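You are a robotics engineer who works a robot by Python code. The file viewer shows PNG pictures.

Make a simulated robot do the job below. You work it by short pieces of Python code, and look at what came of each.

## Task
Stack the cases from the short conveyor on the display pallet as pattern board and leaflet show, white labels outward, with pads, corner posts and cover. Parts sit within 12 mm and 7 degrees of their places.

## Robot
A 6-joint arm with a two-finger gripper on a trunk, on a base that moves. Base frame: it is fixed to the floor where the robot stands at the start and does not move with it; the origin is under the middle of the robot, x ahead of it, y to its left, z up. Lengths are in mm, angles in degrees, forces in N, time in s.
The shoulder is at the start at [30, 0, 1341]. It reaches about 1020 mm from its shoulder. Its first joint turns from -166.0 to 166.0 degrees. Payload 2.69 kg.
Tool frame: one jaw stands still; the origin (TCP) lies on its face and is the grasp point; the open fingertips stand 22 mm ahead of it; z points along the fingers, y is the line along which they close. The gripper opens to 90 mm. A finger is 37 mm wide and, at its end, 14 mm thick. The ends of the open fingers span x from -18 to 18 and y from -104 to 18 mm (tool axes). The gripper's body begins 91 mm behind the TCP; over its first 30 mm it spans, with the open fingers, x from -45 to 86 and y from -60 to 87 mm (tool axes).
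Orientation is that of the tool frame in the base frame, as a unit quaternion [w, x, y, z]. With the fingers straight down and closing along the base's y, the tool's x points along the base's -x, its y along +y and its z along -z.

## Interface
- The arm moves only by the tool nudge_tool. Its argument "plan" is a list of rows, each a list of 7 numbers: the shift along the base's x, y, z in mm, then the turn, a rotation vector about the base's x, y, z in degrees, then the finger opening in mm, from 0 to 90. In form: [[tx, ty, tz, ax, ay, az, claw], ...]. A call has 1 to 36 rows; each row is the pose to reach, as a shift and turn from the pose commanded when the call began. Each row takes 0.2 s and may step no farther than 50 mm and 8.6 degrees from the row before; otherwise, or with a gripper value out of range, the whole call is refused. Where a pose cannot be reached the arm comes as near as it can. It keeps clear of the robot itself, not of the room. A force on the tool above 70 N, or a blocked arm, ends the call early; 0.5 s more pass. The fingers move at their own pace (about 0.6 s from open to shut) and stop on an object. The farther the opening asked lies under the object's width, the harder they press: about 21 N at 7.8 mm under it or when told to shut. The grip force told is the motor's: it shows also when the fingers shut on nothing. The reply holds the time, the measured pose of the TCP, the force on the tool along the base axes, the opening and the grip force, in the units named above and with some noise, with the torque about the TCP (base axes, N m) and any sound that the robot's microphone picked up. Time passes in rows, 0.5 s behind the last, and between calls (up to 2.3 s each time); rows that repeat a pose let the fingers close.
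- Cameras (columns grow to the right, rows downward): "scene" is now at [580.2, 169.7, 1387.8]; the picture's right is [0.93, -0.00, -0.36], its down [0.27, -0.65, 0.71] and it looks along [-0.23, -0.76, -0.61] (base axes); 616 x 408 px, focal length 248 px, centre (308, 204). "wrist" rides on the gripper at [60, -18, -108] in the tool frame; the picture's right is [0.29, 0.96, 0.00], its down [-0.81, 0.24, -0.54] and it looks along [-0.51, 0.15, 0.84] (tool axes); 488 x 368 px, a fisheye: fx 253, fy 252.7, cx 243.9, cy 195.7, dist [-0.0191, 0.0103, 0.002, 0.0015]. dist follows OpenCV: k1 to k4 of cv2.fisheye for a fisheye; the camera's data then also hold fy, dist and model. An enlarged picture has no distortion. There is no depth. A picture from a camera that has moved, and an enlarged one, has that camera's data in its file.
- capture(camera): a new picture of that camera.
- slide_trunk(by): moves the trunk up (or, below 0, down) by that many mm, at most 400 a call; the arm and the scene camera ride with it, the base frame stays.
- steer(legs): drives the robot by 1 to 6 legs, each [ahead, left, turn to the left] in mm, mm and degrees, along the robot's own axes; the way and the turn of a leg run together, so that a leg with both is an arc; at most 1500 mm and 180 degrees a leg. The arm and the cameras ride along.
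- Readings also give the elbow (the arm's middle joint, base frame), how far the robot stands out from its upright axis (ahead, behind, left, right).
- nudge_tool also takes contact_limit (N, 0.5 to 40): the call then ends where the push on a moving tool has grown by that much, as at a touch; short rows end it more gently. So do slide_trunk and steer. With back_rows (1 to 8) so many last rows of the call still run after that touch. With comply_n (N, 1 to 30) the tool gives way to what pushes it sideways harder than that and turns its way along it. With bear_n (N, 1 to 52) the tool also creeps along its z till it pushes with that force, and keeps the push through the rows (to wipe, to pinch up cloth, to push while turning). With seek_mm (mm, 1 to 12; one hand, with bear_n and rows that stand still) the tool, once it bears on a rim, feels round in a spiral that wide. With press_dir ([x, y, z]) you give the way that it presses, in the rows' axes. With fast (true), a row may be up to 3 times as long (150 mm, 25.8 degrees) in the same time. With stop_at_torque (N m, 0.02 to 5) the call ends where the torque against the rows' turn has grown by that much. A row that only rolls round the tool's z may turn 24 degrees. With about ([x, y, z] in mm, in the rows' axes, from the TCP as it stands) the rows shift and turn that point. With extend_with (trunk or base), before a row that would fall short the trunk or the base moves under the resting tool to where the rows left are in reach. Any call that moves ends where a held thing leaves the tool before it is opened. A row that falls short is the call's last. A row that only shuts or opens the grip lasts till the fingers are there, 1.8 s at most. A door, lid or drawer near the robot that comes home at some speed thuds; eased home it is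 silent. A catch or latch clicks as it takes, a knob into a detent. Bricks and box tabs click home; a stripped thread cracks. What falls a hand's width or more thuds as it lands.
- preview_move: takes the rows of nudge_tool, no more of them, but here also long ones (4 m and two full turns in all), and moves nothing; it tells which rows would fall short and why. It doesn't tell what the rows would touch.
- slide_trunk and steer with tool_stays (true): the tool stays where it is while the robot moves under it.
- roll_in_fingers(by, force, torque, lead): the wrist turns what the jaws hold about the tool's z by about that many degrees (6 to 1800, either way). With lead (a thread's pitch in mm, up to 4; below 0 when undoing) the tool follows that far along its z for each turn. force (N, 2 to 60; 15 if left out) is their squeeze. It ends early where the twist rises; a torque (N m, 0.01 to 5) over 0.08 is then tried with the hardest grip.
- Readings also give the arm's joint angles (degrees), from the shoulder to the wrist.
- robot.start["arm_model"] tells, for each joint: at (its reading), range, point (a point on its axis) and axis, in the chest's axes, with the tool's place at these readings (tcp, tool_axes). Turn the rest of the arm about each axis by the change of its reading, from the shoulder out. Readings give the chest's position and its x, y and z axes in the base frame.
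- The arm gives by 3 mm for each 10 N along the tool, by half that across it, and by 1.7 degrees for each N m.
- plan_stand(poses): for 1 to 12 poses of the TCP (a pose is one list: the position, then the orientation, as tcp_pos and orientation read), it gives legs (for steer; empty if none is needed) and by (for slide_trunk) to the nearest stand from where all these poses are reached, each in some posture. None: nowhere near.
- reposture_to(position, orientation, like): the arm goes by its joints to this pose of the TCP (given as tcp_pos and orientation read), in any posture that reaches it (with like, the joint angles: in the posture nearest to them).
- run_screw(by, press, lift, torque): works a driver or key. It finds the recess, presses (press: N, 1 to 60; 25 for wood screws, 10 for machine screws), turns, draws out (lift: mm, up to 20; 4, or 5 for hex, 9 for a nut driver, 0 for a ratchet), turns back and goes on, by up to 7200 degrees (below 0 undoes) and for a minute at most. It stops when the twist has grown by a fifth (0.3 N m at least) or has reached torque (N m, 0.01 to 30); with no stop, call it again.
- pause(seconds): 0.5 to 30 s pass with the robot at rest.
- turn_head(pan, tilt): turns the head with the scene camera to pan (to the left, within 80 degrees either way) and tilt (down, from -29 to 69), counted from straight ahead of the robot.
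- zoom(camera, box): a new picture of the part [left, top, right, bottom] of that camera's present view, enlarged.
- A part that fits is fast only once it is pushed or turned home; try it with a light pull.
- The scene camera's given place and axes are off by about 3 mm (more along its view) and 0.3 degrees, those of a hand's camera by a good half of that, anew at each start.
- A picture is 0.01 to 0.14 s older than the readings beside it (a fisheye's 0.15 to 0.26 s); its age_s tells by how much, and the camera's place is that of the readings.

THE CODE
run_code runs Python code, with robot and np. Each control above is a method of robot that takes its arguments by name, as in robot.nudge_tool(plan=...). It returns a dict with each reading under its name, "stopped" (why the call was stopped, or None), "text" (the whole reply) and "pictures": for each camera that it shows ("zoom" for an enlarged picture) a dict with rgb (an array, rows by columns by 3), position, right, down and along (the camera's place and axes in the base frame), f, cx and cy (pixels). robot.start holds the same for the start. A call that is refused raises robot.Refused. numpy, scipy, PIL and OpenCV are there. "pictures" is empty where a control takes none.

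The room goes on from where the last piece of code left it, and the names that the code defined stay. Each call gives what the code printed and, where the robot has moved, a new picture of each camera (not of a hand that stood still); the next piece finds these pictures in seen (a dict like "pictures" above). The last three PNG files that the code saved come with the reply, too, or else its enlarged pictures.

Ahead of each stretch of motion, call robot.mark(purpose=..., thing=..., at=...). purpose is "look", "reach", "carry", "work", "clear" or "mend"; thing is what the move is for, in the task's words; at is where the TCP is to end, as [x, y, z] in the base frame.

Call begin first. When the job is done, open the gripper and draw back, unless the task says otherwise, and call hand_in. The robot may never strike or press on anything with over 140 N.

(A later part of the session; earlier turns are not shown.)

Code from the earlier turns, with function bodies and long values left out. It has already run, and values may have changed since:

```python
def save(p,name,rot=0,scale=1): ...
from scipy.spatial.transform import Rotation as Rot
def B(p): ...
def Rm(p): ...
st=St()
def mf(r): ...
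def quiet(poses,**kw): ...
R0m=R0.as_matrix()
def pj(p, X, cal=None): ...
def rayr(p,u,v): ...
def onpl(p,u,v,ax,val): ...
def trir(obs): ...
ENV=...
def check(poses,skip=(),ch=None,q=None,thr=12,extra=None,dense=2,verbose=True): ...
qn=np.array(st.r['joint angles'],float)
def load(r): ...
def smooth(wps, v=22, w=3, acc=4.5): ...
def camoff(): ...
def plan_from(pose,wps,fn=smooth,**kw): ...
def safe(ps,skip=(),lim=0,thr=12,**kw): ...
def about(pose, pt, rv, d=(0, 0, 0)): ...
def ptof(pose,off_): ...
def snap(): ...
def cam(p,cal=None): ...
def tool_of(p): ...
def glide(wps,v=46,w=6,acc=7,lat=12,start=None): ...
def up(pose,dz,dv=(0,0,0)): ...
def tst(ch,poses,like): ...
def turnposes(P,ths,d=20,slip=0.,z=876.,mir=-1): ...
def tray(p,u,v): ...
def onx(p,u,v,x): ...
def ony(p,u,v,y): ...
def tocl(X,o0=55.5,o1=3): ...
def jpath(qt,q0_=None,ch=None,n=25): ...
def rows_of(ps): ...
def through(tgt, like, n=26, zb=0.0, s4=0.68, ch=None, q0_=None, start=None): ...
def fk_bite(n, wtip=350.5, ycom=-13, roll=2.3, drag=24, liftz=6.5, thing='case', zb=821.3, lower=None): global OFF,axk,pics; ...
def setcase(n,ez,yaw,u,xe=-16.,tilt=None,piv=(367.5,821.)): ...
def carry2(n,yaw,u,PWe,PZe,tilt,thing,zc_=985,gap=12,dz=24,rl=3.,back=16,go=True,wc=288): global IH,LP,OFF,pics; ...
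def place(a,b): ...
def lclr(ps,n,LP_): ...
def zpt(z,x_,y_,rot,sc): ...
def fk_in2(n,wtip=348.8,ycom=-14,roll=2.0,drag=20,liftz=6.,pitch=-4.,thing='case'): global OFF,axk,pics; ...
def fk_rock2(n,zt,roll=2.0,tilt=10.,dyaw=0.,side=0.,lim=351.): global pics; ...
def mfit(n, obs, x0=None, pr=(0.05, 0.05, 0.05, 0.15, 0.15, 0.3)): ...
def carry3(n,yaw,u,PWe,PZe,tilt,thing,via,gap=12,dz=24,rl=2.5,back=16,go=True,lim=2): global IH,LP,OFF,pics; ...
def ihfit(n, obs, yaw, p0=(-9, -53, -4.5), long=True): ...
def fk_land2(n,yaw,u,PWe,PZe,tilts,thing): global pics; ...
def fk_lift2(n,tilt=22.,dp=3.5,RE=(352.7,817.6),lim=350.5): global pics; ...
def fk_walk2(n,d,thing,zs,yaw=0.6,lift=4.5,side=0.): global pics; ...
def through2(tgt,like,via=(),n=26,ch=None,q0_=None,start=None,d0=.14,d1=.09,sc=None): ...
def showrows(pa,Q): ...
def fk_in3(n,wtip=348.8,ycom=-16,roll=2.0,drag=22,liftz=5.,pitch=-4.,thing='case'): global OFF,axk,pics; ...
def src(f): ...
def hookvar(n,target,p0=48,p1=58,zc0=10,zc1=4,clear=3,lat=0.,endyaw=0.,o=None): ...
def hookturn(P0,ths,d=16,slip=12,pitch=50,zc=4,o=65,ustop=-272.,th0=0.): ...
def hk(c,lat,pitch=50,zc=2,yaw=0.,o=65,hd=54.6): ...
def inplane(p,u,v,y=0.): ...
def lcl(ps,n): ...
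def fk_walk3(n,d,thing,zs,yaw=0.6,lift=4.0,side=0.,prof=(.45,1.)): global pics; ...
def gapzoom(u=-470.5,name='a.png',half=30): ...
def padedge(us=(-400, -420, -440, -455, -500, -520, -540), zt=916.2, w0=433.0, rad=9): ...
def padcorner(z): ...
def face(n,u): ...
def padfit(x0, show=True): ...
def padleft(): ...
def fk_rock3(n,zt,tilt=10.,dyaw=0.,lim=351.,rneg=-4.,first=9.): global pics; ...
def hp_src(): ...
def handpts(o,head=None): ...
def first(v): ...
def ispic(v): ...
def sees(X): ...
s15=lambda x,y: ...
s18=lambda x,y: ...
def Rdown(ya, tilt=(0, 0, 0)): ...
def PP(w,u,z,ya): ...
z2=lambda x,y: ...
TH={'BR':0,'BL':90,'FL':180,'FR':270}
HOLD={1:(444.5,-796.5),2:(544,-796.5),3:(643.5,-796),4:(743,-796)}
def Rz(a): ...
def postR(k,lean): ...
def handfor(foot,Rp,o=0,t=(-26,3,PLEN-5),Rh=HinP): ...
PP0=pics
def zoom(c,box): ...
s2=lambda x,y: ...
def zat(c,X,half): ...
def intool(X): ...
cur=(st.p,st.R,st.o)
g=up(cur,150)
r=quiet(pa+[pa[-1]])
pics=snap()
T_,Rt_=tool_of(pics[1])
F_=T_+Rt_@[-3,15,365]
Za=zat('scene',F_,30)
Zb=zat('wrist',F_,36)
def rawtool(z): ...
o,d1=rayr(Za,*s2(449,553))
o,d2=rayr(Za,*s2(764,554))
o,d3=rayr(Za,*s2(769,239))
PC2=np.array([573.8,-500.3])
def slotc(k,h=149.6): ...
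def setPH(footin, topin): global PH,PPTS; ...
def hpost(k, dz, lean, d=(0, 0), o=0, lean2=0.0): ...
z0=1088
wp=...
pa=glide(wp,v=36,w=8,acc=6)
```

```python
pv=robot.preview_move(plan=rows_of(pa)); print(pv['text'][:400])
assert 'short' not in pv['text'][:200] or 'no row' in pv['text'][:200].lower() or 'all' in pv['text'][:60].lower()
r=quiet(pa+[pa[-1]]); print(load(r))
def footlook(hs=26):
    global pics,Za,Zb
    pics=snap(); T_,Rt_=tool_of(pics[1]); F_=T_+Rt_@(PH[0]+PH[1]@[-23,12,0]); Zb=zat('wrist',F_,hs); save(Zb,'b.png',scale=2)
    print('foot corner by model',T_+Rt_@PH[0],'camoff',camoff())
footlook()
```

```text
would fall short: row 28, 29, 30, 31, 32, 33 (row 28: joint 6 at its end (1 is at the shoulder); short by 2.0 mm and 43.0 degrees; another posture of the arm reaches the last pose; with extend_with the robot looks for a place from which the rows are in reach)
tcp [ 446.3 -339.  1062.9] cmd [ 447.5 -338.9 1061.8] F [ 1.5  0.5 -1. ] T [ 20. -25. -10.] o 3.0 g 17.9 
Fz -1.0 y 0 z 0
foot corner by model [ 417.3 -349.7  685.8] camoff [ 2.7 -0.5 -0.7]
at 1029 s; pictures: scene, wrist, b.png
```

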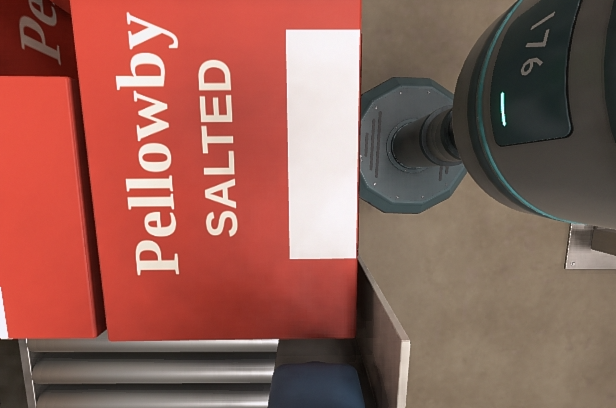

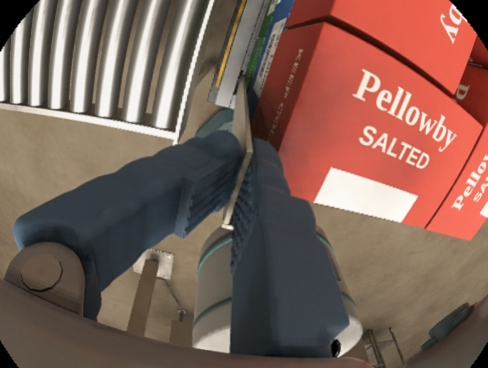

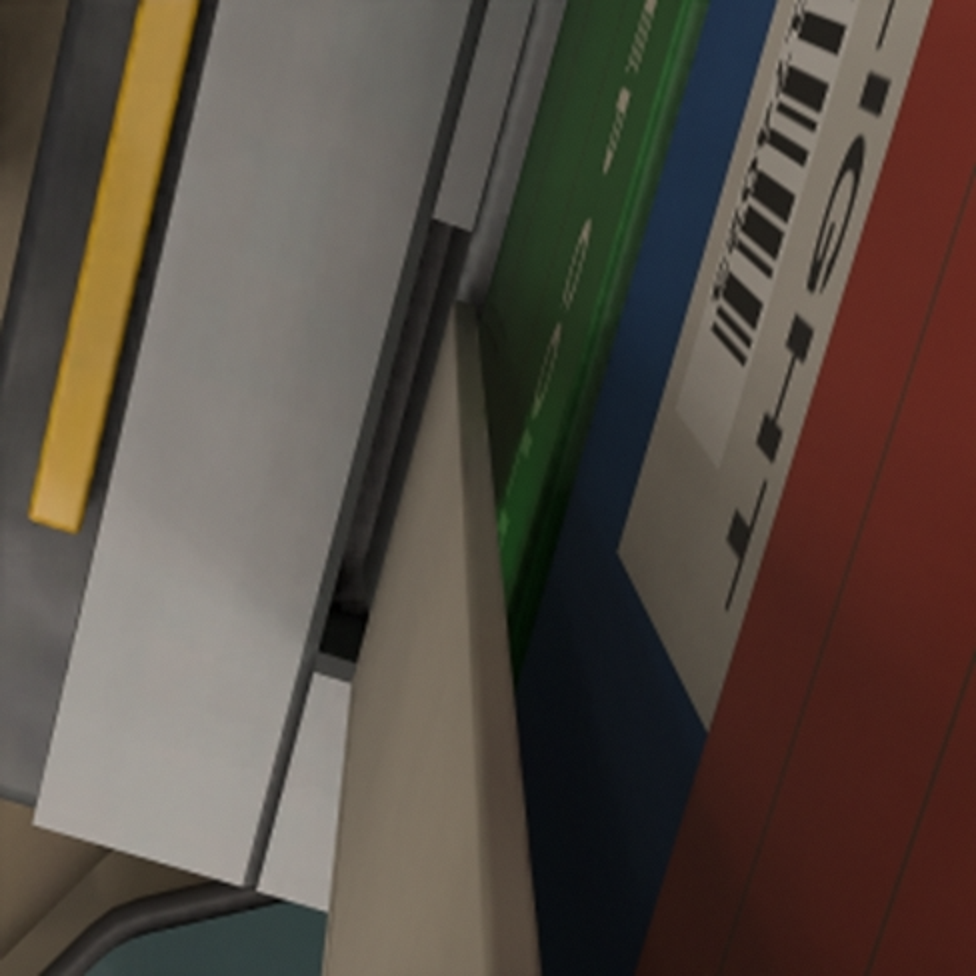

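```python
print(qn, r['text'][:600])
T_,Rt_=tool_of(pics[1])
print('model foot B end outer/inner px',(pj(Zb,np.array([T_+Rt_@(PH[0]+PH[1]@[-46,y,0]) for y in (0,3)]+[T_+Rt_@PH[0]]))+.5)*2-.5)
for nm,xy in [('slot end out',(433,219)),('slot end in',(471,231)),('slot outer corner',(319,651)),('chamfer corner',(301,667)),('green',(492,270)),('pallet corner',(34,823))]: print(nm,onpl(Zb,*s2(*xy),2,676))
for nm,xy in [('foot end out',(457,299)),('foot end in',(477,304)),('foot corner',(355,665))]: X=onpl(Zb,*s2(*xy),2,686); print(nm,X,intool(X))
print(cam(Zb)[0],cam(pics[1])[0], Rt_.round(4), (R0m.T@st.R.as_matrix()).round(4))
```

```text
[ -31.3   14.3    0.   123.7   -3.8   43.8 -147.4] time: 1028.6
tcp_pos: [-40.3, -559.0, 1062.9]
orientation: [0.024, 0.881, -0.472, -0.016]
force: [1.2, -1.0, -1.0]
ft_torque: [-0.01, -0.03, -0.01]
opening: 3.0
grip_force: 17.9
joint angles: [-31.3, 14.3, 0.0, 123.7, -3.8, 43.8, -147.4]
elbow: [-281.6, -425.4, 1551.6]
joints allow a turn about the tool's z of: [320.0, -20.0]
trunk travel left (down, up): [-239.0, 301.0]
robot x, y, heading: [-422.2, -337.0, -58.0]
stands out: [477.0, 270.0, 279.0, 270.0]
chest position: [-419.9, -340.8, 1170.4]
chest axes: [[0.5349, -0.8449, -0.0021], [0.8449, 0.5349, -0.0009], [0.0019, -0.0013, 1.0]]
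head pa
model foot B end outer/inner px [[459.  293.8]
 [483.4 302. ]
 [352.6 693.7]]
slot end out [ 469.1 -344.7  676. ]
slot end in [ 469.2 -349.4  676. ]
slot outer corner [ 419.1 -345.   676. ]
chamfer corner [ 416.7 -343.3  676. ]
green [ 466. -353.  676.]
pallet corner [ 388.7 -315.6  676. ]
foot end out [ 462.7 -349.2  686. ] [ 20.2  -9.8 376.4]
foot end in [ 462.9 -351.6  686. ] [ 20.4  -7.4 376.5]
foot corner [ 420.6 -349.   686. ] [-21.9 -10.3 376.7]
[ 505.1 -314.7 1165.9] [ 505.2 -314.8 1167.1] [[ 1.   0.  -0. ]
 [ 0.  -1.  -0.1]
 [-0.   0.1 -1. ]] [[ 1.   0.  -0. ]
 [ 0.  -1.  -0.1]
 [-0.   0.1 -1. ]]
at 1029 s; pictures: none, as the robot has not moved
```

```python
Za=zoom('scene',[230,250,430,382]); save(Za,'a.png',scale=2)
for xy in [(200,339.5),(340,339),(357,300),(358,200)]:
    X=onpl(pics[0],*xy,2,1033.3); print(xy,X,intool(X))
```

```text
(200, 339.5) [ 495.5 -355.3 1033.3] [50.7 15.7 29.8]
(340, 339) [ 434.1 -355.7 1033.3] [-10.7  15.6  30.2]
(357, 300) [ 427.3 -374.  1033.3] [-17.7  33.8  31.2]
(358, 200) [ 428.5 -417.4 1033.3] [-16.8  77.2  33.6]
at 1029 s; pictures: a.png
```

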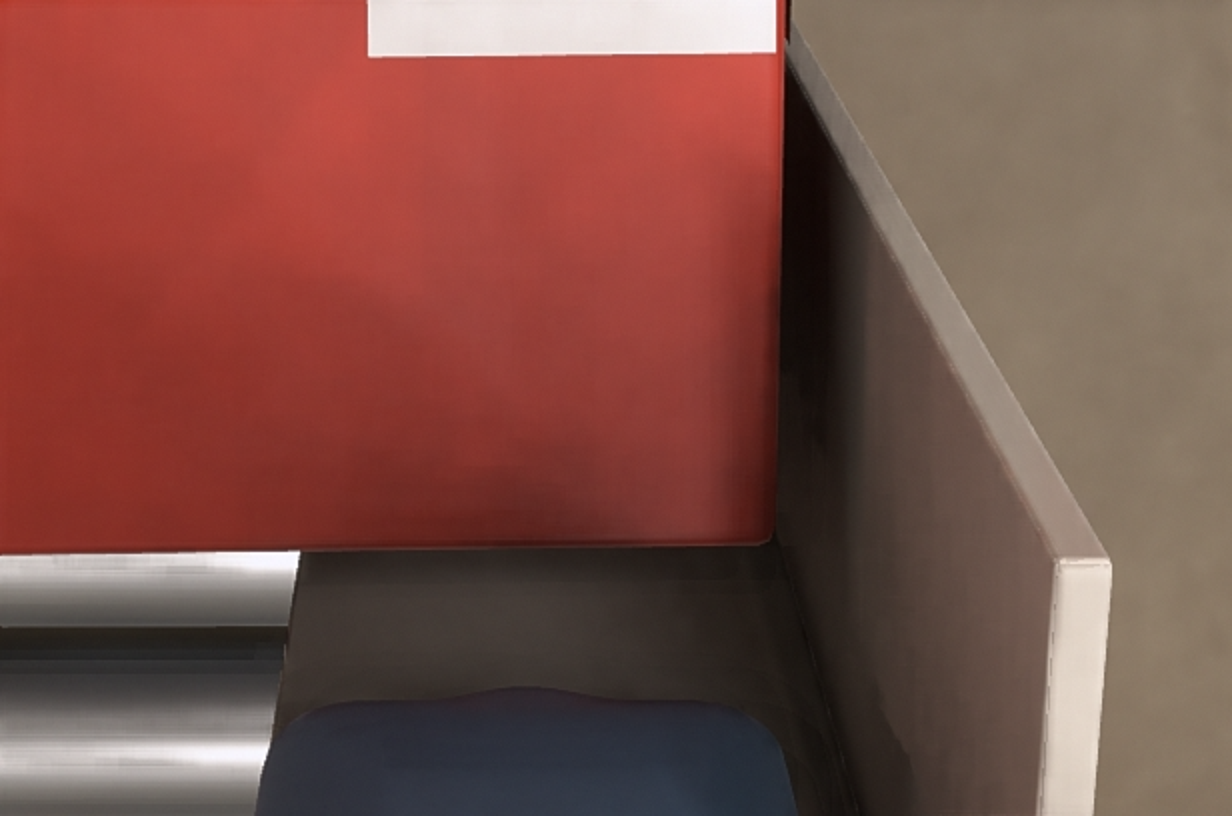

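```python
Zf=zoom('wrist',[235,130,355,250]); save(Zf,'a.png',scale=2)
def ontool(p,x,y,ax,val):
    o,d=rayr(p,x,y); T_,Rt_=tool_of(pics[1]); o=(o-T_)@Rt_; d=d@Rt_; return o+d*(val-o[ax])/d[ax]
for xy in [(255,139),(270,143),(280,160),(287,175),(293,195),(301,200),(311,203),(317,225),(318,240),(330,270)]: print(xy,ontool(pics[1],*xy,0,17.5))
```

```text
(255, 139) [17.5  1.2 23. ]
(270, 143) [17.5  9.8 23.8]
(280, 160) [17.5 13.   3.3]
(287, 175) [ 17.5  14.3 -11.4]
(293, 195) [ 17.5  14.3 -27.3]
(301, 200) [ 17.5  17.2 -29.4]
(311, 203) [ 17.5  21.4 -29.7]
(317, 225) [ 17.5  20.5 -43. ]
(318, 240) [ 17.5  18.9 -50.9]
(330, 270) [ 17.5  19.8 -63. ]
at 1029 s; pictures: a.png
```

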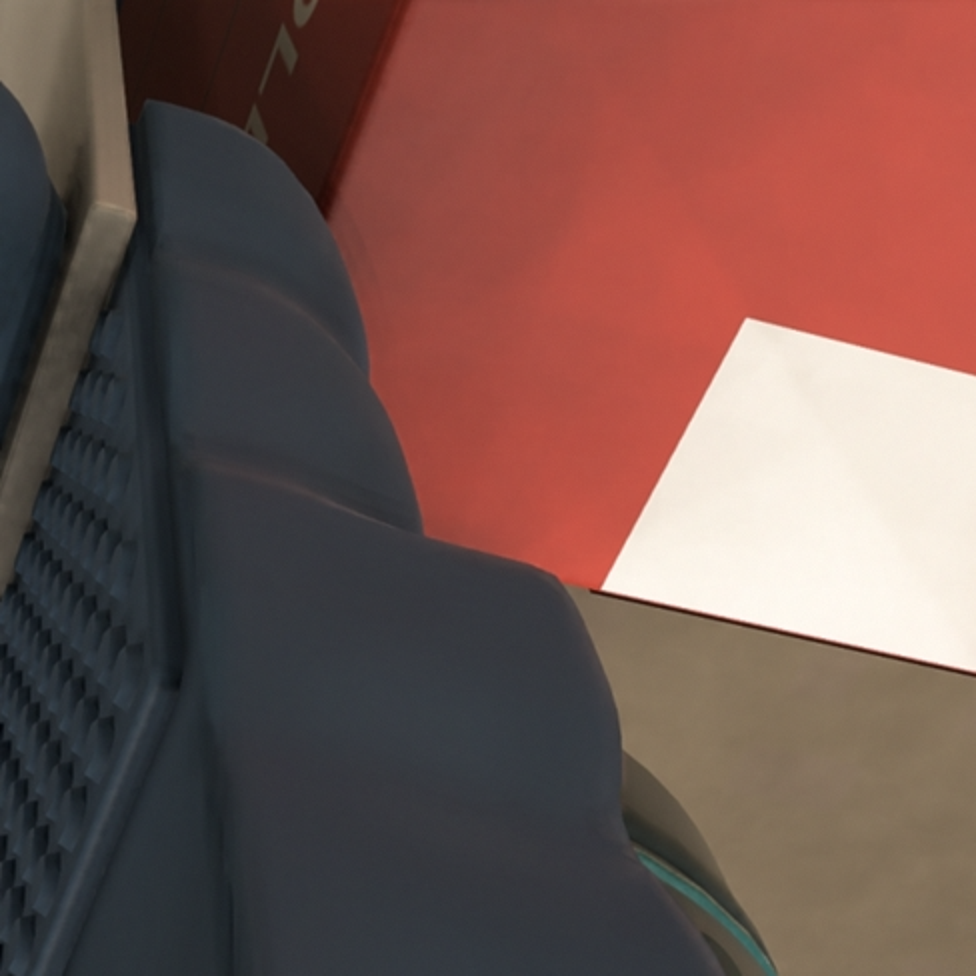

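```python
cur=(st.p,st.R,st.o); g=about(cur,ptof(cur,[0,0,0]),[0,0,0.4],[2.7,3.8,-3])
pa=smooth([g],v=4,acc=3); r=quiet(pa+[pa[-1]]); footlook(20)
```

```text
tcp [ 449.4 -334.5 1059.8] cmd [ 450.2 -335.1 1058.8] F [-0.  -0.2  0.6] T [  3. -14. -10.] o 3.0 g 17.6 
foot corner by model [ 419.7 -346.3  682.9] camoff [ 2.9 -0.9 -0.7]
at 1030 s; pictures: scene, wrist, b.png
```

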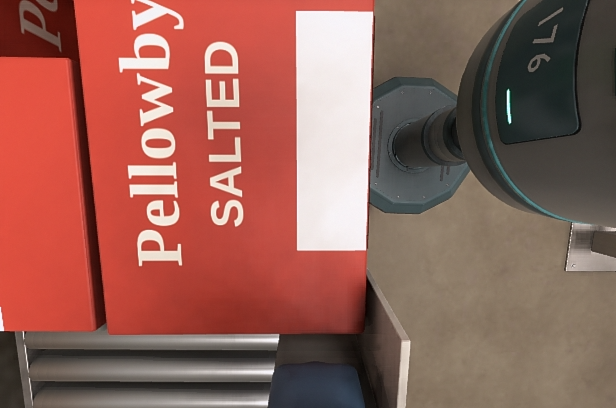

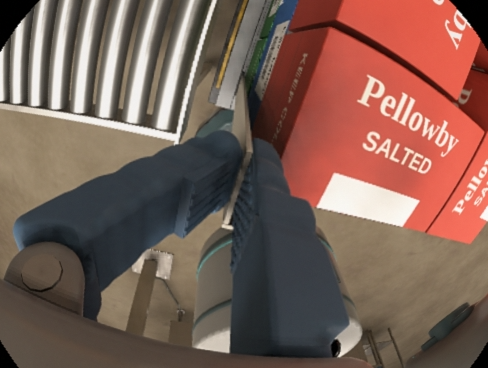

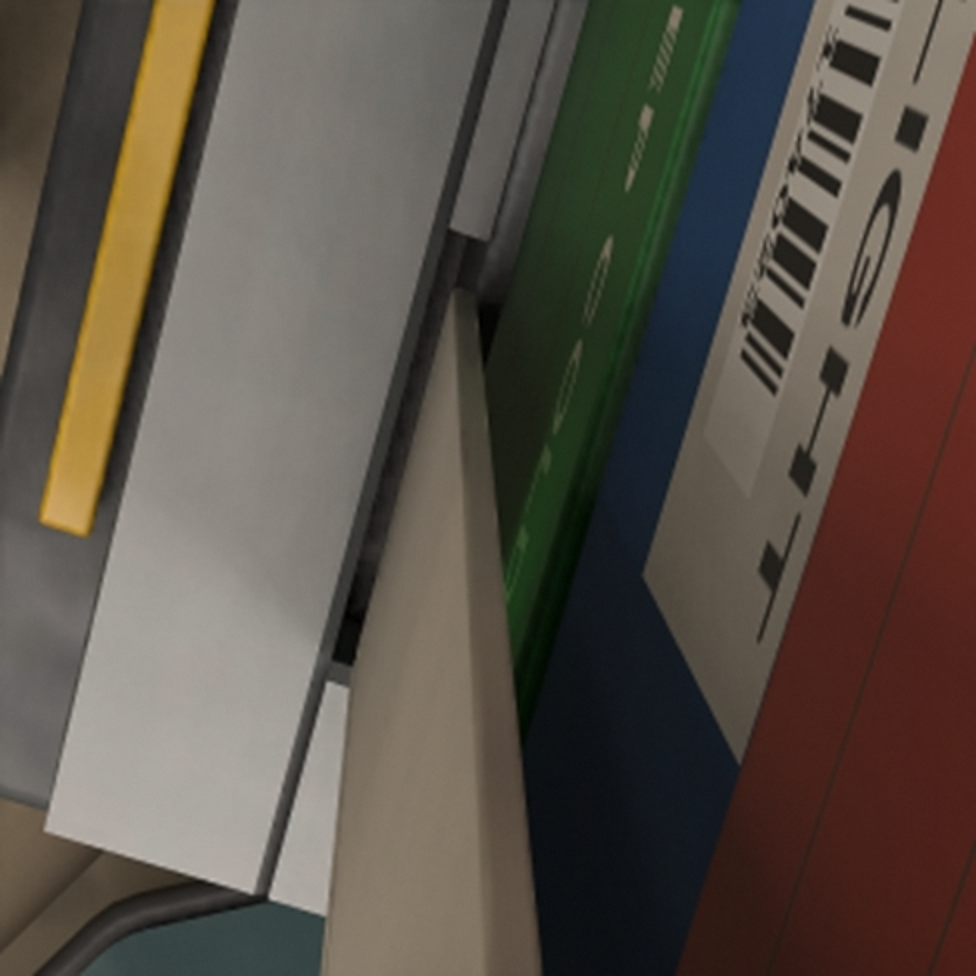

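```python
def slotoff(k,so,si,fo,zf=None,sc=None):
    # pixels (2x) of the slot's end (outer, inner) and the foot's free end (outer); gives the needed shift in the post's axes
    T_,Rt_=tool_of(pics[1]); zf=zf or (T_+Rt_@(PH[0]+PH[1]@[-46,0,0]))[2]
    a=onpl(Zb,*s2(*so),2,676); b=onpl(Zb,*s2(*si),2,676); f=onpl(Zb,*s2(*fo),2,zf); Q=Rz(TH[k]+.6).inv()
    d=Q.apply((a+b)/2-f)[:2]; need=np.array([d[0]+3.1,d[1]-1.5])
    print('slot',a,b,'foot',f,'need (post axes)',need,'room',Q.inv().apply([*need,0]))
    if sc: c=onpl(Zb,*s2(*sc),2,676); v=Q.apply(c-a); print('slot length',v[0].round(1),'slot dir',np.degrees(np.arctan2(v[1],v[0])).round(2))
    return need
slotoff('FL',(449,230),(487,241),(454,287),sc=(332,660))
```

```text
slot [ 469.9 -343.6  676. ] [ 470.1 -348.2  676. ] foot [ 464.9 -345.5  682.6] need (post axes) [-2. -1.] room [2.  1.1 0. ]
slot length 49.9 slot dir 0.09
at 1030 s; pictures: none, as the robot has not moved
```

```python
cur=(st.p,st.R,st.o); ax=postR('FL',2.3).apply([0,0,1])
w1=up(cur,-2,[1.5,1.7,0]); w2=up(w1,-5); w3=up(w2,0,-ax*16)
pa=smooth([w1,w2,w3],v=3.5,acc=3); r=quiet(pa,contact_limit=4); print(r['text'].split('\n')[-1][:200]); footlook(20)
```

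```text
tcp [ 450.2 -332.6 1036.2] cmd [ 451.7 -334.1 1035.8] F [ 0.6 -0.4  0.2] T [ 17. -11. -30.] o 3.0 g 18.2 
head pan, tilt: [0.0, 10.0]
foot corner by model [ 421.5 -346.   659.6] camoff [ 2.5 -0.7 -0.4]
at 1032 s; pictures: scene, wrist, b.png
```

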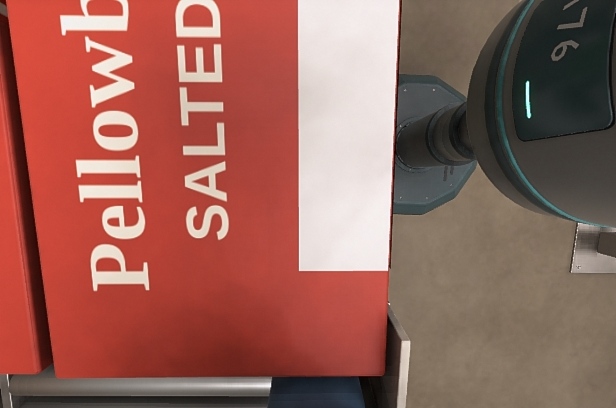

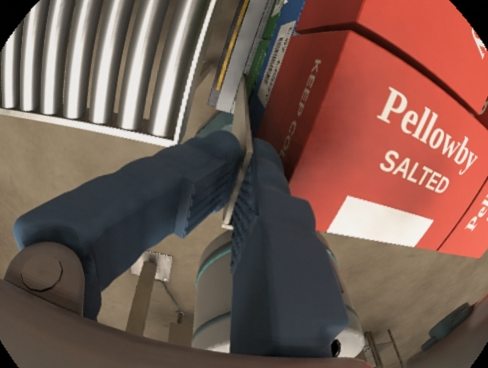

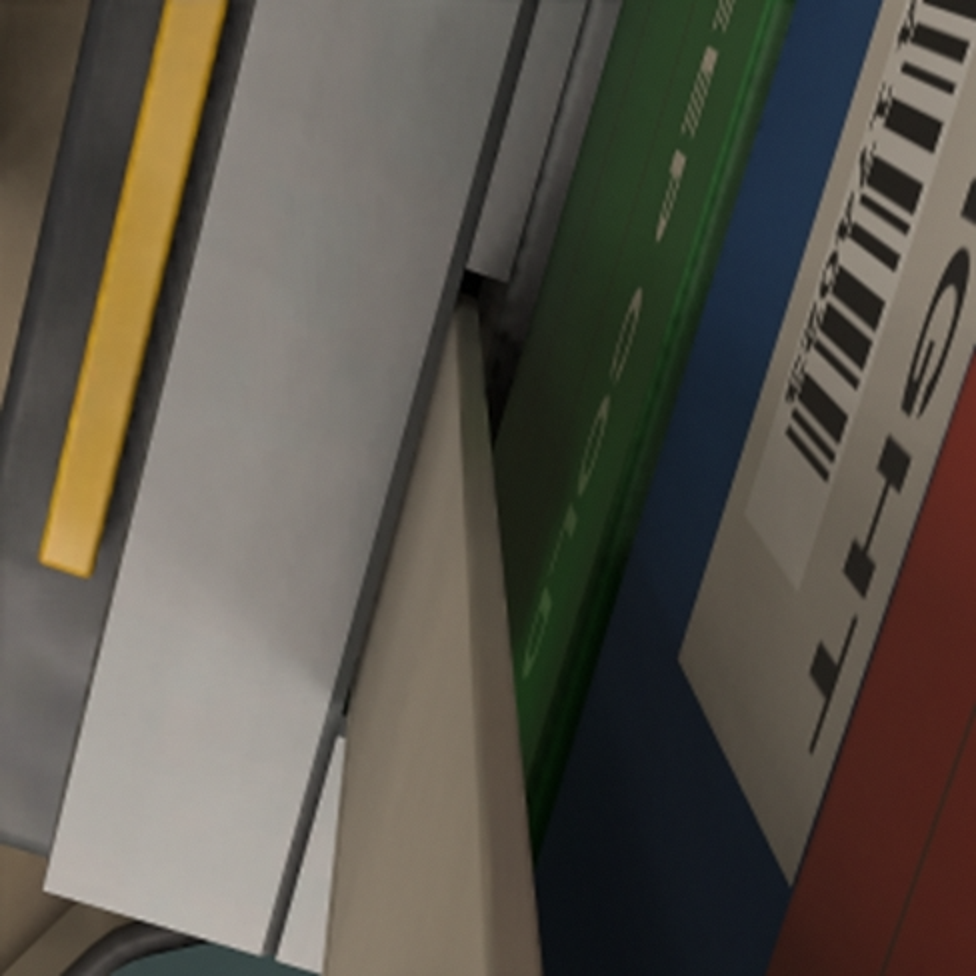

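```python
X=onpl(pics[0],200,376,2,1033.3); print(X,intool(X))
cur=(st.p,st.R,st.o); w3=up(cur,0,-ax*29+[0,-0.5,0])
pa=smooth([w3],v=3.5,acc=3); r=quiet(pa,contact_limit=8); print(r['text'][-300:]); footlook(20)
```

```text
[ 488.8 -355.9 1033.3] [39.2 23.1  4. ]
tcp [ 450.1 -335.3 1021.2] cmd [ 450.1 -335.3 1021.2] F [-0.2  0.5  1.6] T [ 27.  42. -10.] o 3.0 g 18.4 stopped in row 7: the force on the tool changed by as much as was aske
sition: [-419.7, -340.7, 1170.3]
chest axes: [[0.5349, -0.8449, -0.0021], [0.8449, 0.5349, -0.0011], [0.002, -0.0012, 1.0]]
head pan, tilt: [0.0, 10.0]
stopped in row 7: the force on the tool changed by as much as was asked; the commanded pose now lies on the row's line, as far along as the tool got
foot corner by model [ 421.  -347.7  644.3] camoff [ 0.9 -0.1  0.2]
at 1034 s; pictures: scene, wrist, b.png
```

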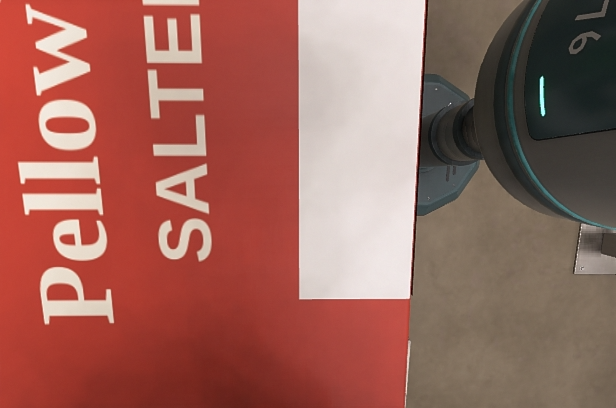

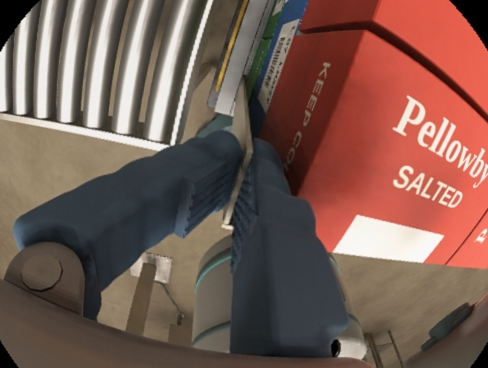

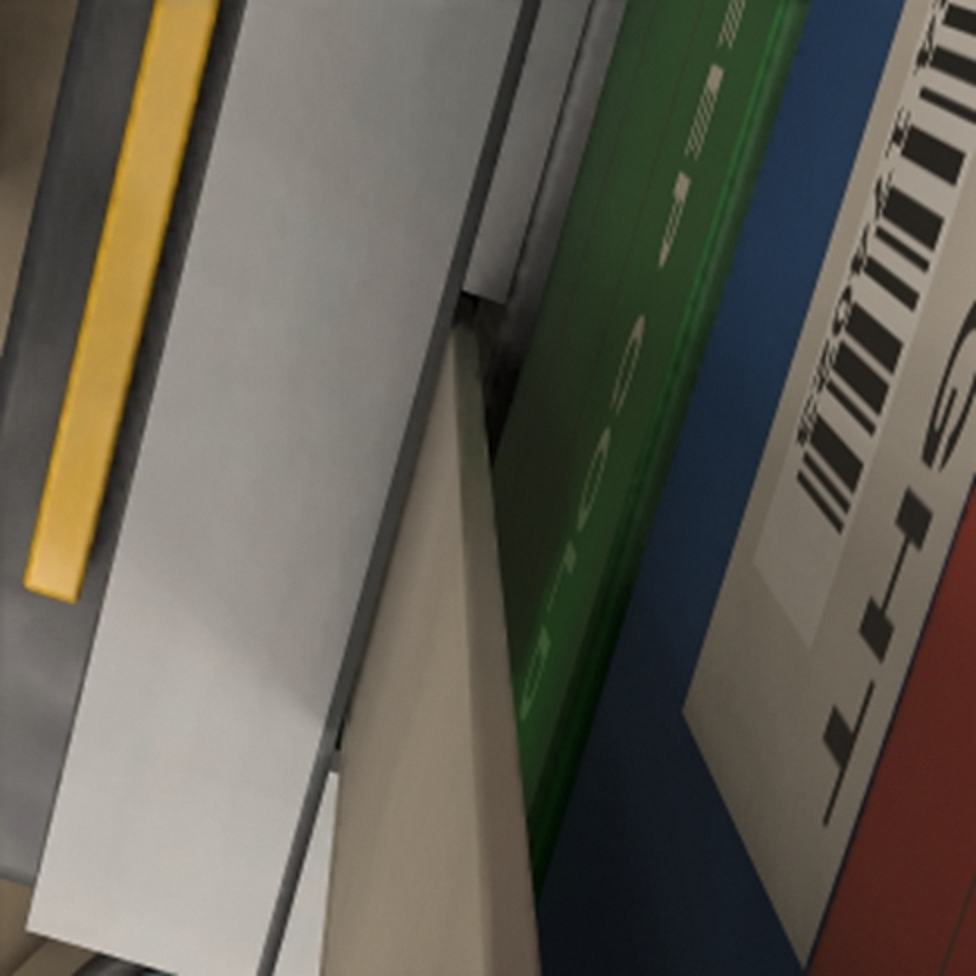

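```python
seat=(st.p.copy(),st.R,0); g=up(seat,0,-ax*5)
robot.mark(purpose='work',thing='press the corner post home',at=list(map(float,g[0])))
r=quiet([up(seat,0,-ax*2.5),g,g]); print([l for l in r['text'].split('\n') if 'sound' in l or 'click' in l or 'heard' in l], r.keys())
```

```text
tcp [ 450.2 -335.7 1021. ] cmd [ 450.1 -335.5 1016.2] F [-1.1  1.  14.6] T [ -4. 122. -20.] o 3.2 g 18.4 
[] dict_keys(['stopped', 'text', 'time', 'tcp_pos', 'orientation', 'force', 'ft_torque', 'opening', 'grip_force', 'joint angles', 'elbow', "joints allow a turn about the tool's z of", 'trunk travel left (down, up)', 'robot x, y, heading', 'stands out', 'chest position', 'chest axes', 'head pan, tilt', 'pictures'])
at 1034 s; pictures: scene, wrist
```

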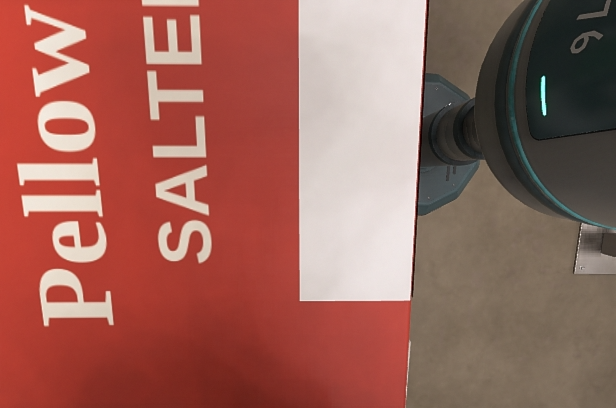

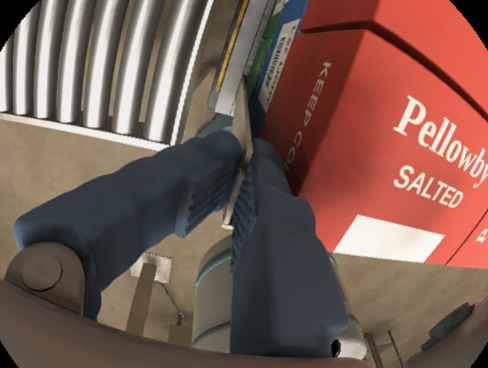

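```python
g=up(seat,0,ax*2.5)
r=quiet([seat,g,g,g]); print(load(r))
```

```text
tcp [ 451.2 -335.7 1022.9] cmd [ 450.1 -335.2 1023.7] F [ 0.1  0.2 -0.1] T [ 17. -11.  30.] o 3.2 g 18.2 
Fz -0.1 y 0 z 0
at 1035 s; pictures: scene, wrist
```

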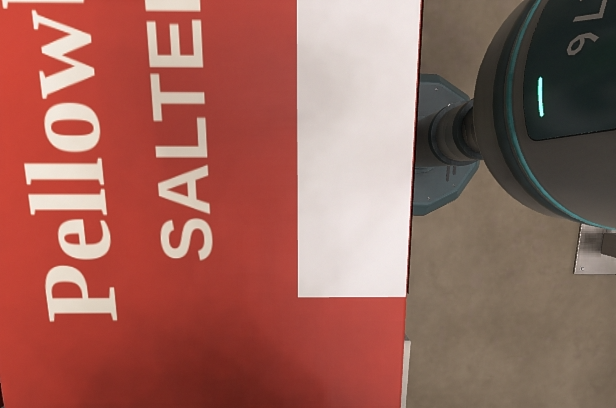

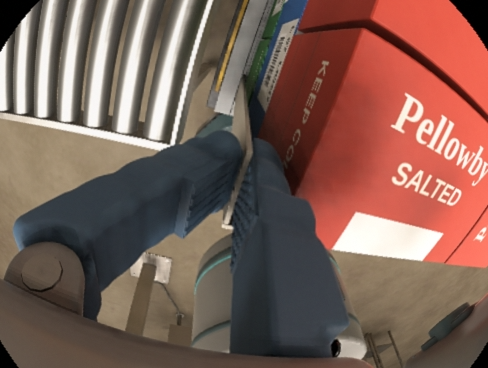

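```python
g=up(seat,-0.8); r=quiet([g,g])
robot.mark(purpose='clear',thing='corner post',at=list(map(float,up(seat,0,ax*62)[0])))
op=(seat[0],seat[1],16); w1=up(op,0,ax*62); w1=(w1[0],w1[1],20)
pa=[op,op]+plan_from(op,[w1],v=16,acc=5); r=quiet(pa)
pics=snap(); T_,Rt_=tool_of(pics[1]); Za=zat('scene',[440,-360,1022],60); Zb=zat('wrist',[440,-360,1022],70); save(Za,'a.png',scale=2); save(Zb,'b.png',scale=2)
```

```text
tcp [ 449.8 -335.5 1021.2] cmd [ 450.1 -335.3 1020.4] F [-0.1  0.6  3.9] T [ 44.  31. -20.] o 2.8 g 17.8 
tcp [ 451.4 -332.  1081.7] cmd [ 450.1 -332.8 1083.2] F [-0.4  0.4  0.7] T [  5.   8. -20.] o 20.2 g 0.0
at 1039 s; pictures: scene, wrist, a.png, b.png
```

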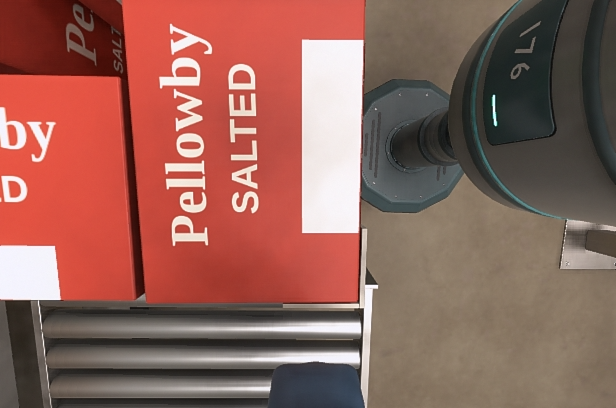

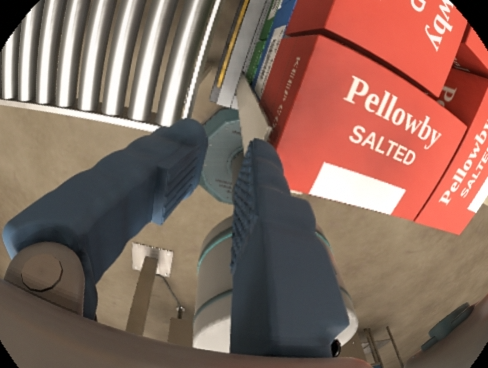

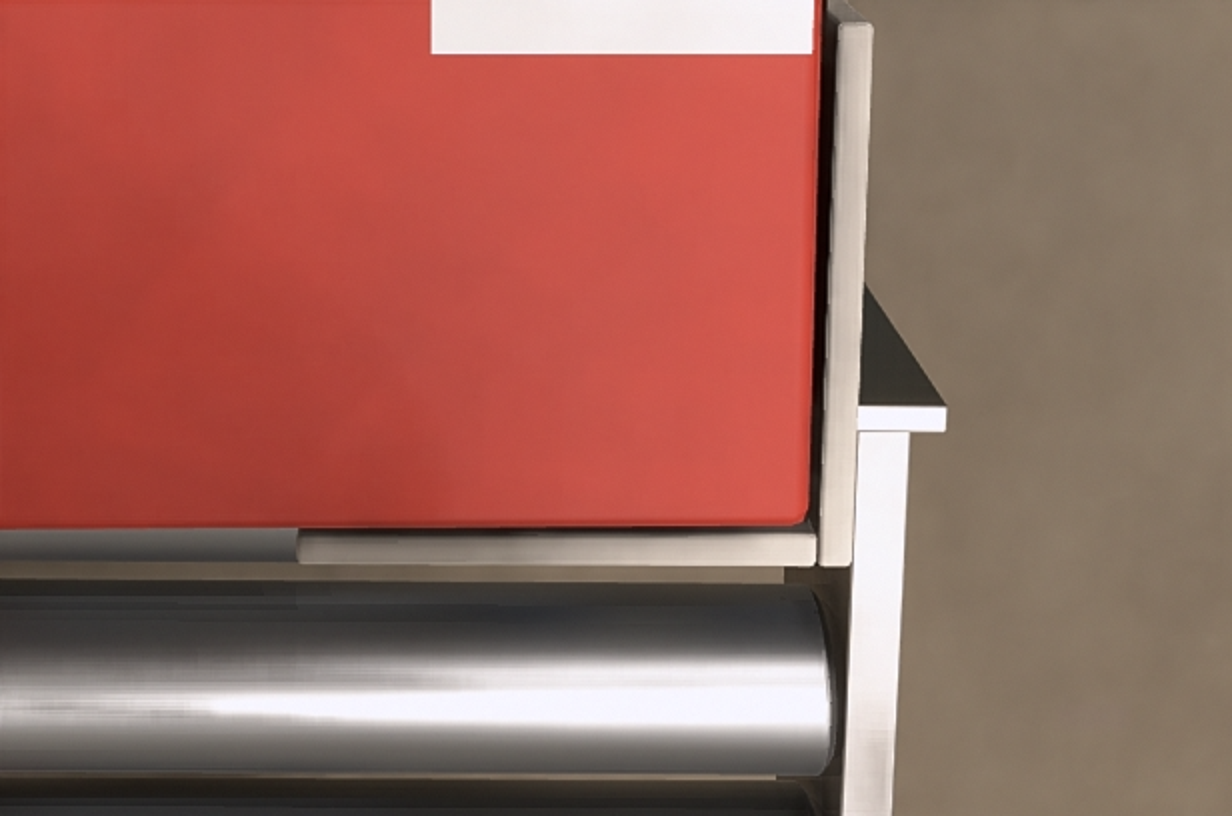

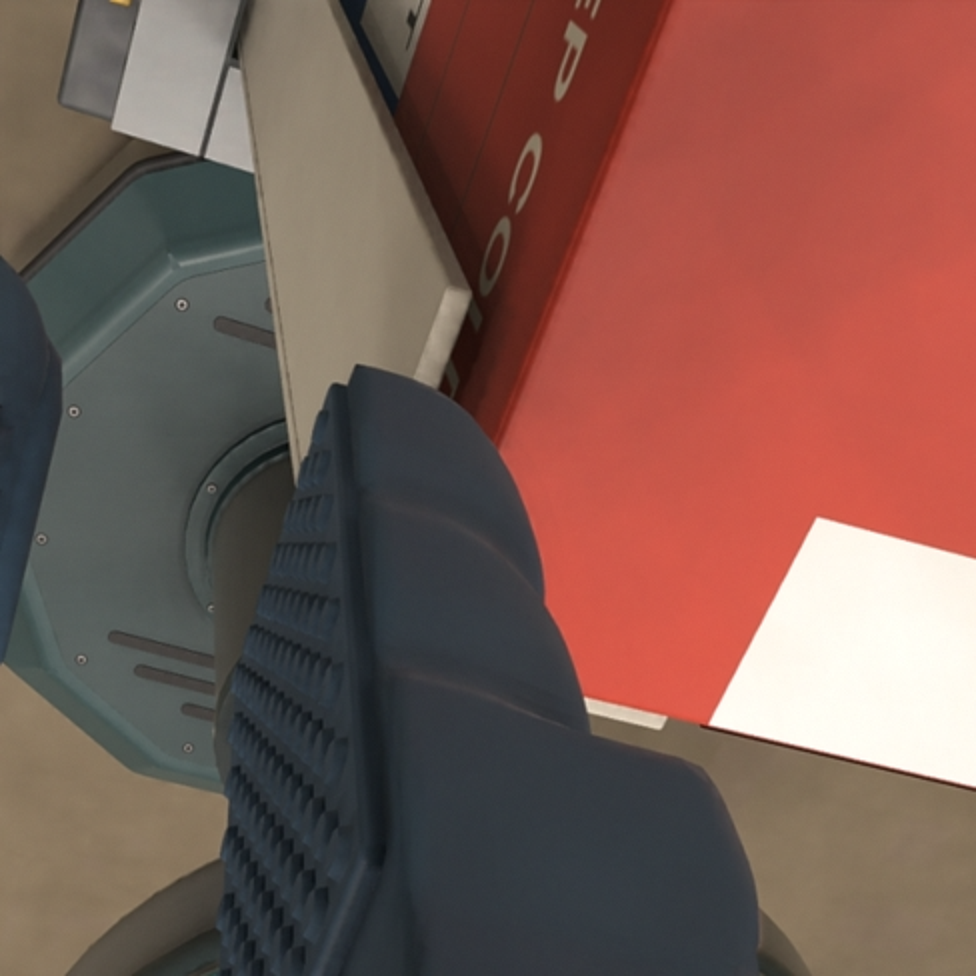

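```python
for i,(a,b) in {1:((559,596),(674,596)),2:((802,594),(916,594)),3:((1045,592),(1159,591))}.items(): print(i,onpl(PP0[0],*s2(*a),2,943),onpl(PP0[0],*s2(*b),2,943))
def addpost(k):
    c=slotc(k); Q=Rz(TH[k]+.6)
    ENV['P'+k+'a']=(np.r_[(c+Q.apply([-23,1.5,0]))[:2],832,TH[k]+.6,0,0],np.array([46,3,382.])); ENV['P'+k+'b']=(np.r_[(c+Q.apply([-1.5,23,0]))[:2],832,TH[k]+.6,0,0],np.array([3,46,382.]))
addpost('FL')
c2=onpl(PP0[0],*s2(916,594),2,943)-onpl(PP0[0],*s2(674,596),2,943); c3=onpl(PP0[0],*s2(1159,591),2,943)-onpl(PP0[0],*s2(674,596),2,943)
HOLD[2]=tuple(np.array(HOLD[1])+c2[:2]); HOLD[3]=tuple(np.array(HOLD[1])+c3[:2]); HOLD[4]=tuple(np.array(HOLD[3])+(c3-c2)[:2]); print(HOLD)
def pregrip(i,z=976.): return (B([HOLD[i][0]-27.0,HOLD[i][1]+5.4,z]),Rdown(90),20)
wp=[(B([465,-400,1100]),Rdown(245),20),(B([495,-560,1102]),Rdown(175),20),(B([516,-720,1090]),Rdown(108),20),pregrip(2,1035),pregrip(2)]
pa=glide(wp,v=40,w=8.2,acc=8); safe(pa,skip=('post2',),thr=20)
robot.mark(purpose='reach',thing='corner post',at=list(map(float,pregrip(2,940.3)[0]))); r=quiet(pa); print(qn)
def toplook(i):
    global pics,Za,Zb
    pics=snap(); X=[HOLD[i][0]-23,HOLD[i][1]+19,943]; Za=zat('scene',X,60); Zb=zat('wrist',[X[0],X[1]-10,943],60); save(Za,'a.png',scale=2); save(Zb,'b.png',scale=2); print('camoff',camoff())
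toplook(2)
```

```text
1 [ 401.8 -799.8  943. ] [ 448.4 -799.7  943. ]
2 [ 500.4 -798.8  943. ] [ 546.9 -798.7  943. ]
3 [ 599.5 -797.8  943. ] [ 646.2 -797.3  943. ]
{1: (448.4, -799.5), 2: (np.float64(546.8728008339286), np.float64(-798.5179822911929)), 3: (np.float64(646.1665180858888), np.float64(-797.0852857777977)), 4: (np.float64(745.460235337849), np.float64(-795.6525892644025))}
rows 32 ikerr 0.0 jmargin 23 minJ5 37 maxdq 6 qend [ 29.  32.   0. 111.  -0.  37. -30.] near {}
tcp [ 519.7 -791.2  975.6] cmd [ 519.9 -793.1  976. ] F [-0.2  0.   0.6] T [ 23. -39. -30.] o 20.2 g 0.1 
[ 29.5  31.8   0.  112.    0.1  36.1 -30.2]
camoff [-1.1 -0.7  0.5]
at 1046 s; pictures: scene, wrist, a.png, b.png
```

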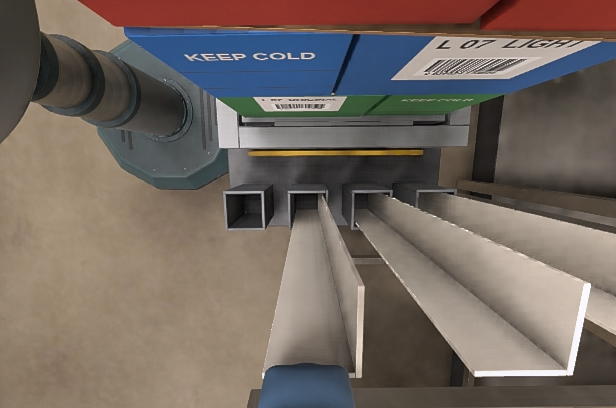

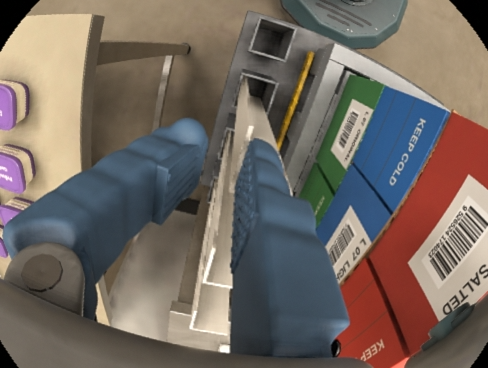

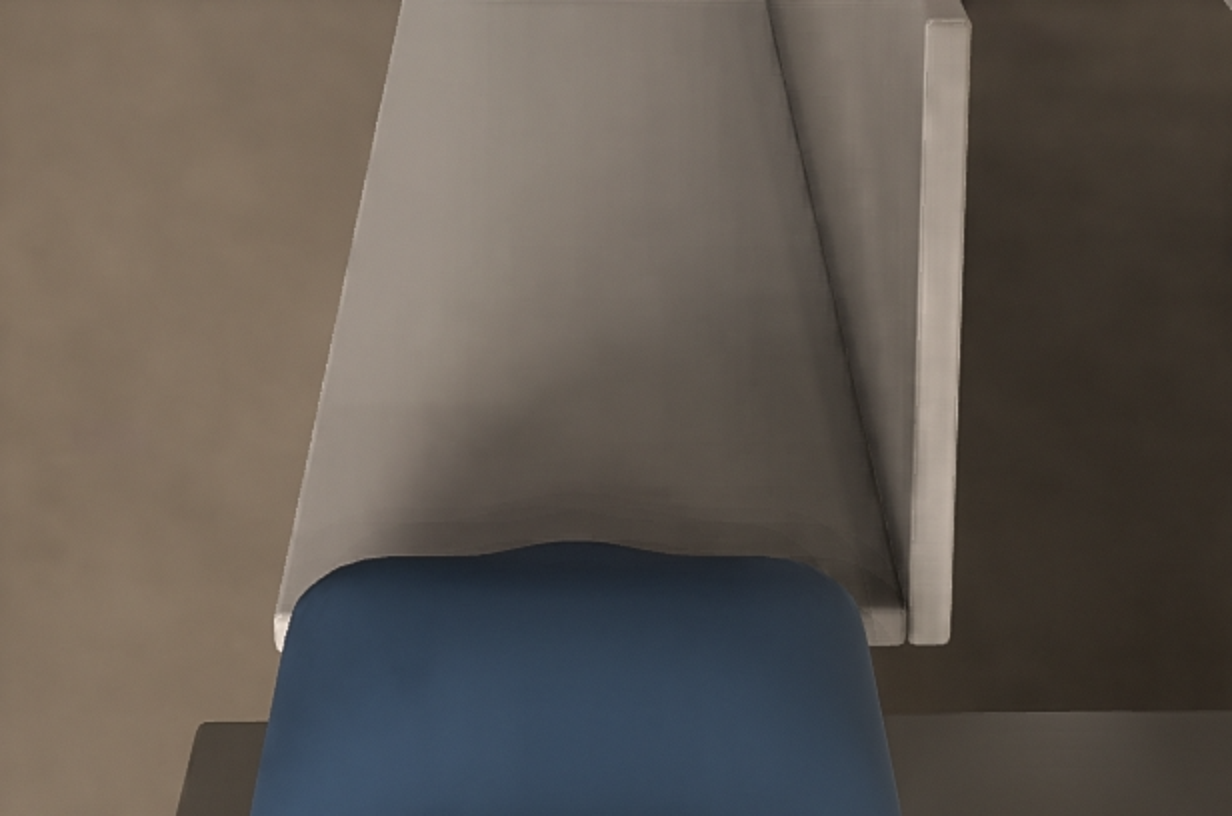

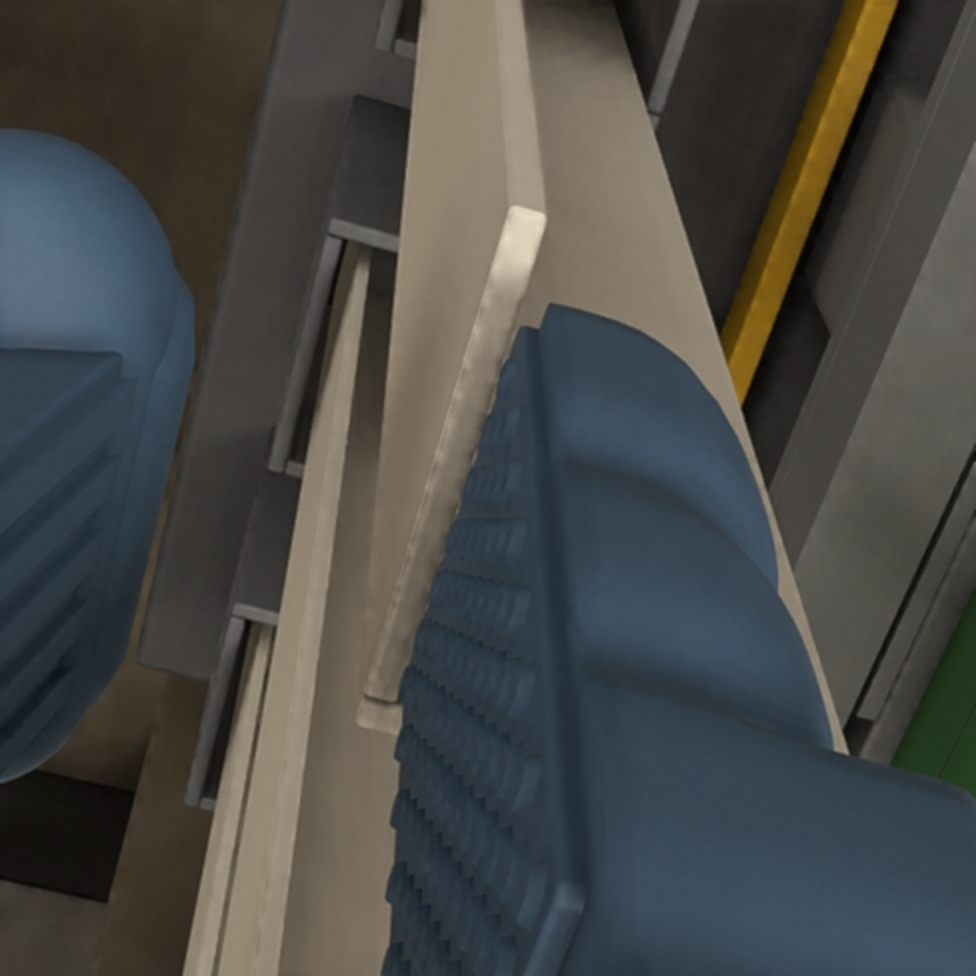

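```python
def tritop(pts):
    out=[]
    for nm,a,b in pts:
        X,res=trir([(Za,*s2(*a)),(Zb,*s2(*b))]); print(nm,X,intool(X),res); out.append(intool(X))
    return out
tritop([('B end outer',(274,653),(511,205)),('B end inner',(275,613),(548,214)),('corner outer',(950,644),(356,725))]); print(tool_of(pics[1])[1].round(4).tolist())
```

```text
B end outer [ 499.8 -795.9  945.2] [21.3 -3.6 30.2] [array([-6.6, -3.9]), array([-4.6,  5.8])]
B end inner [ 499.8 -793.2  944.8] [21.3 -0.9 30.6] [array([-7.1, -4.1]), array([-4.9,  6.1])]
corner outer [ 545.1 -795.2  945.3] [-24.   -2.7  30.2] [array([-7.8, -5.4]), array([-3.3,  5.9])]
[[-1.0, 0.0022, 0.0016], [0.0022, 1.0, 0.0015], [-0.0016, 0.0015, -1.0]]
at 1046 s; pictures: none, as the robot has not moved
```

```python
def grippost(i,dw,du,dz):
    global pics,Za,Zb
    cur=(st.p,st.R,st.o); w0=up(cur,-4,[dw,du,0]); w0=(w0[0],w0[1],19); g=up(cur,-dz,[dw,du,0]); g=(g[0],g[1],14)
    r=quiet(smooth([w0,g],v=10,acc=4)); assert abs(mf(r)[2])<3 and not r['stopped']
    r=quiet([(g[0],g[1],0)]*2); assert 2<r['opening']<4.5
    ENV.pop(f'post{i}'); return g
def footpics():
    global pics,Za,Zb
    pics=snap(); T_,Rt_=tool_of(pics[1]); F_=T_+Rt_@[-3,12,377]
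    Za=zat('scene',F_,30); Zb=zat('wrist',F_,36); save(Za,'a.png',scale=2); save(Zb,'b.png',scale=2)
g=grippost(2,-1.5,2.2,33.8); g=up((g[0],g[1],0),140)
pa=smooth([g],v=26,acc=6); safe(pa)
robot.mark(purpose='carry',thing='corner post',at=list(map(float,hpost('FR',-35,2.3)[0]))); r=quiet(pa+[pa[-1]]); footpics()
```

```text
tcp [ 518.2 -790.9  941.8] cmd [ 518.4 -790.9  942.2] F [-0.3 -0.1 -0.1] T [-33. -14. -20.] o 14.8 g 0.0 
tcp [ 518.  -791.   942.3] cmd [ 518.4 -790.9  942.2] F [ 0.  -0.2  0.1] T [-19. -11. -30.] o 2.5 g 17.8 
rows 10 ikerr 0.0 jmargin 35 minJ5 32 maxdq 3 qend [ 29.  22.   0. 108.  -0.  50. -30.] near {}
tcp [ 519.3 -791.3 1080.9] cmd [ 518.4 -790.9 1082.2] F [ 0.2  0.3 -0.3] T [0. 0. 0.] o 2.5 g 18.0
at 1051 s; pictures: scene, wrist, a.png, b.png
```

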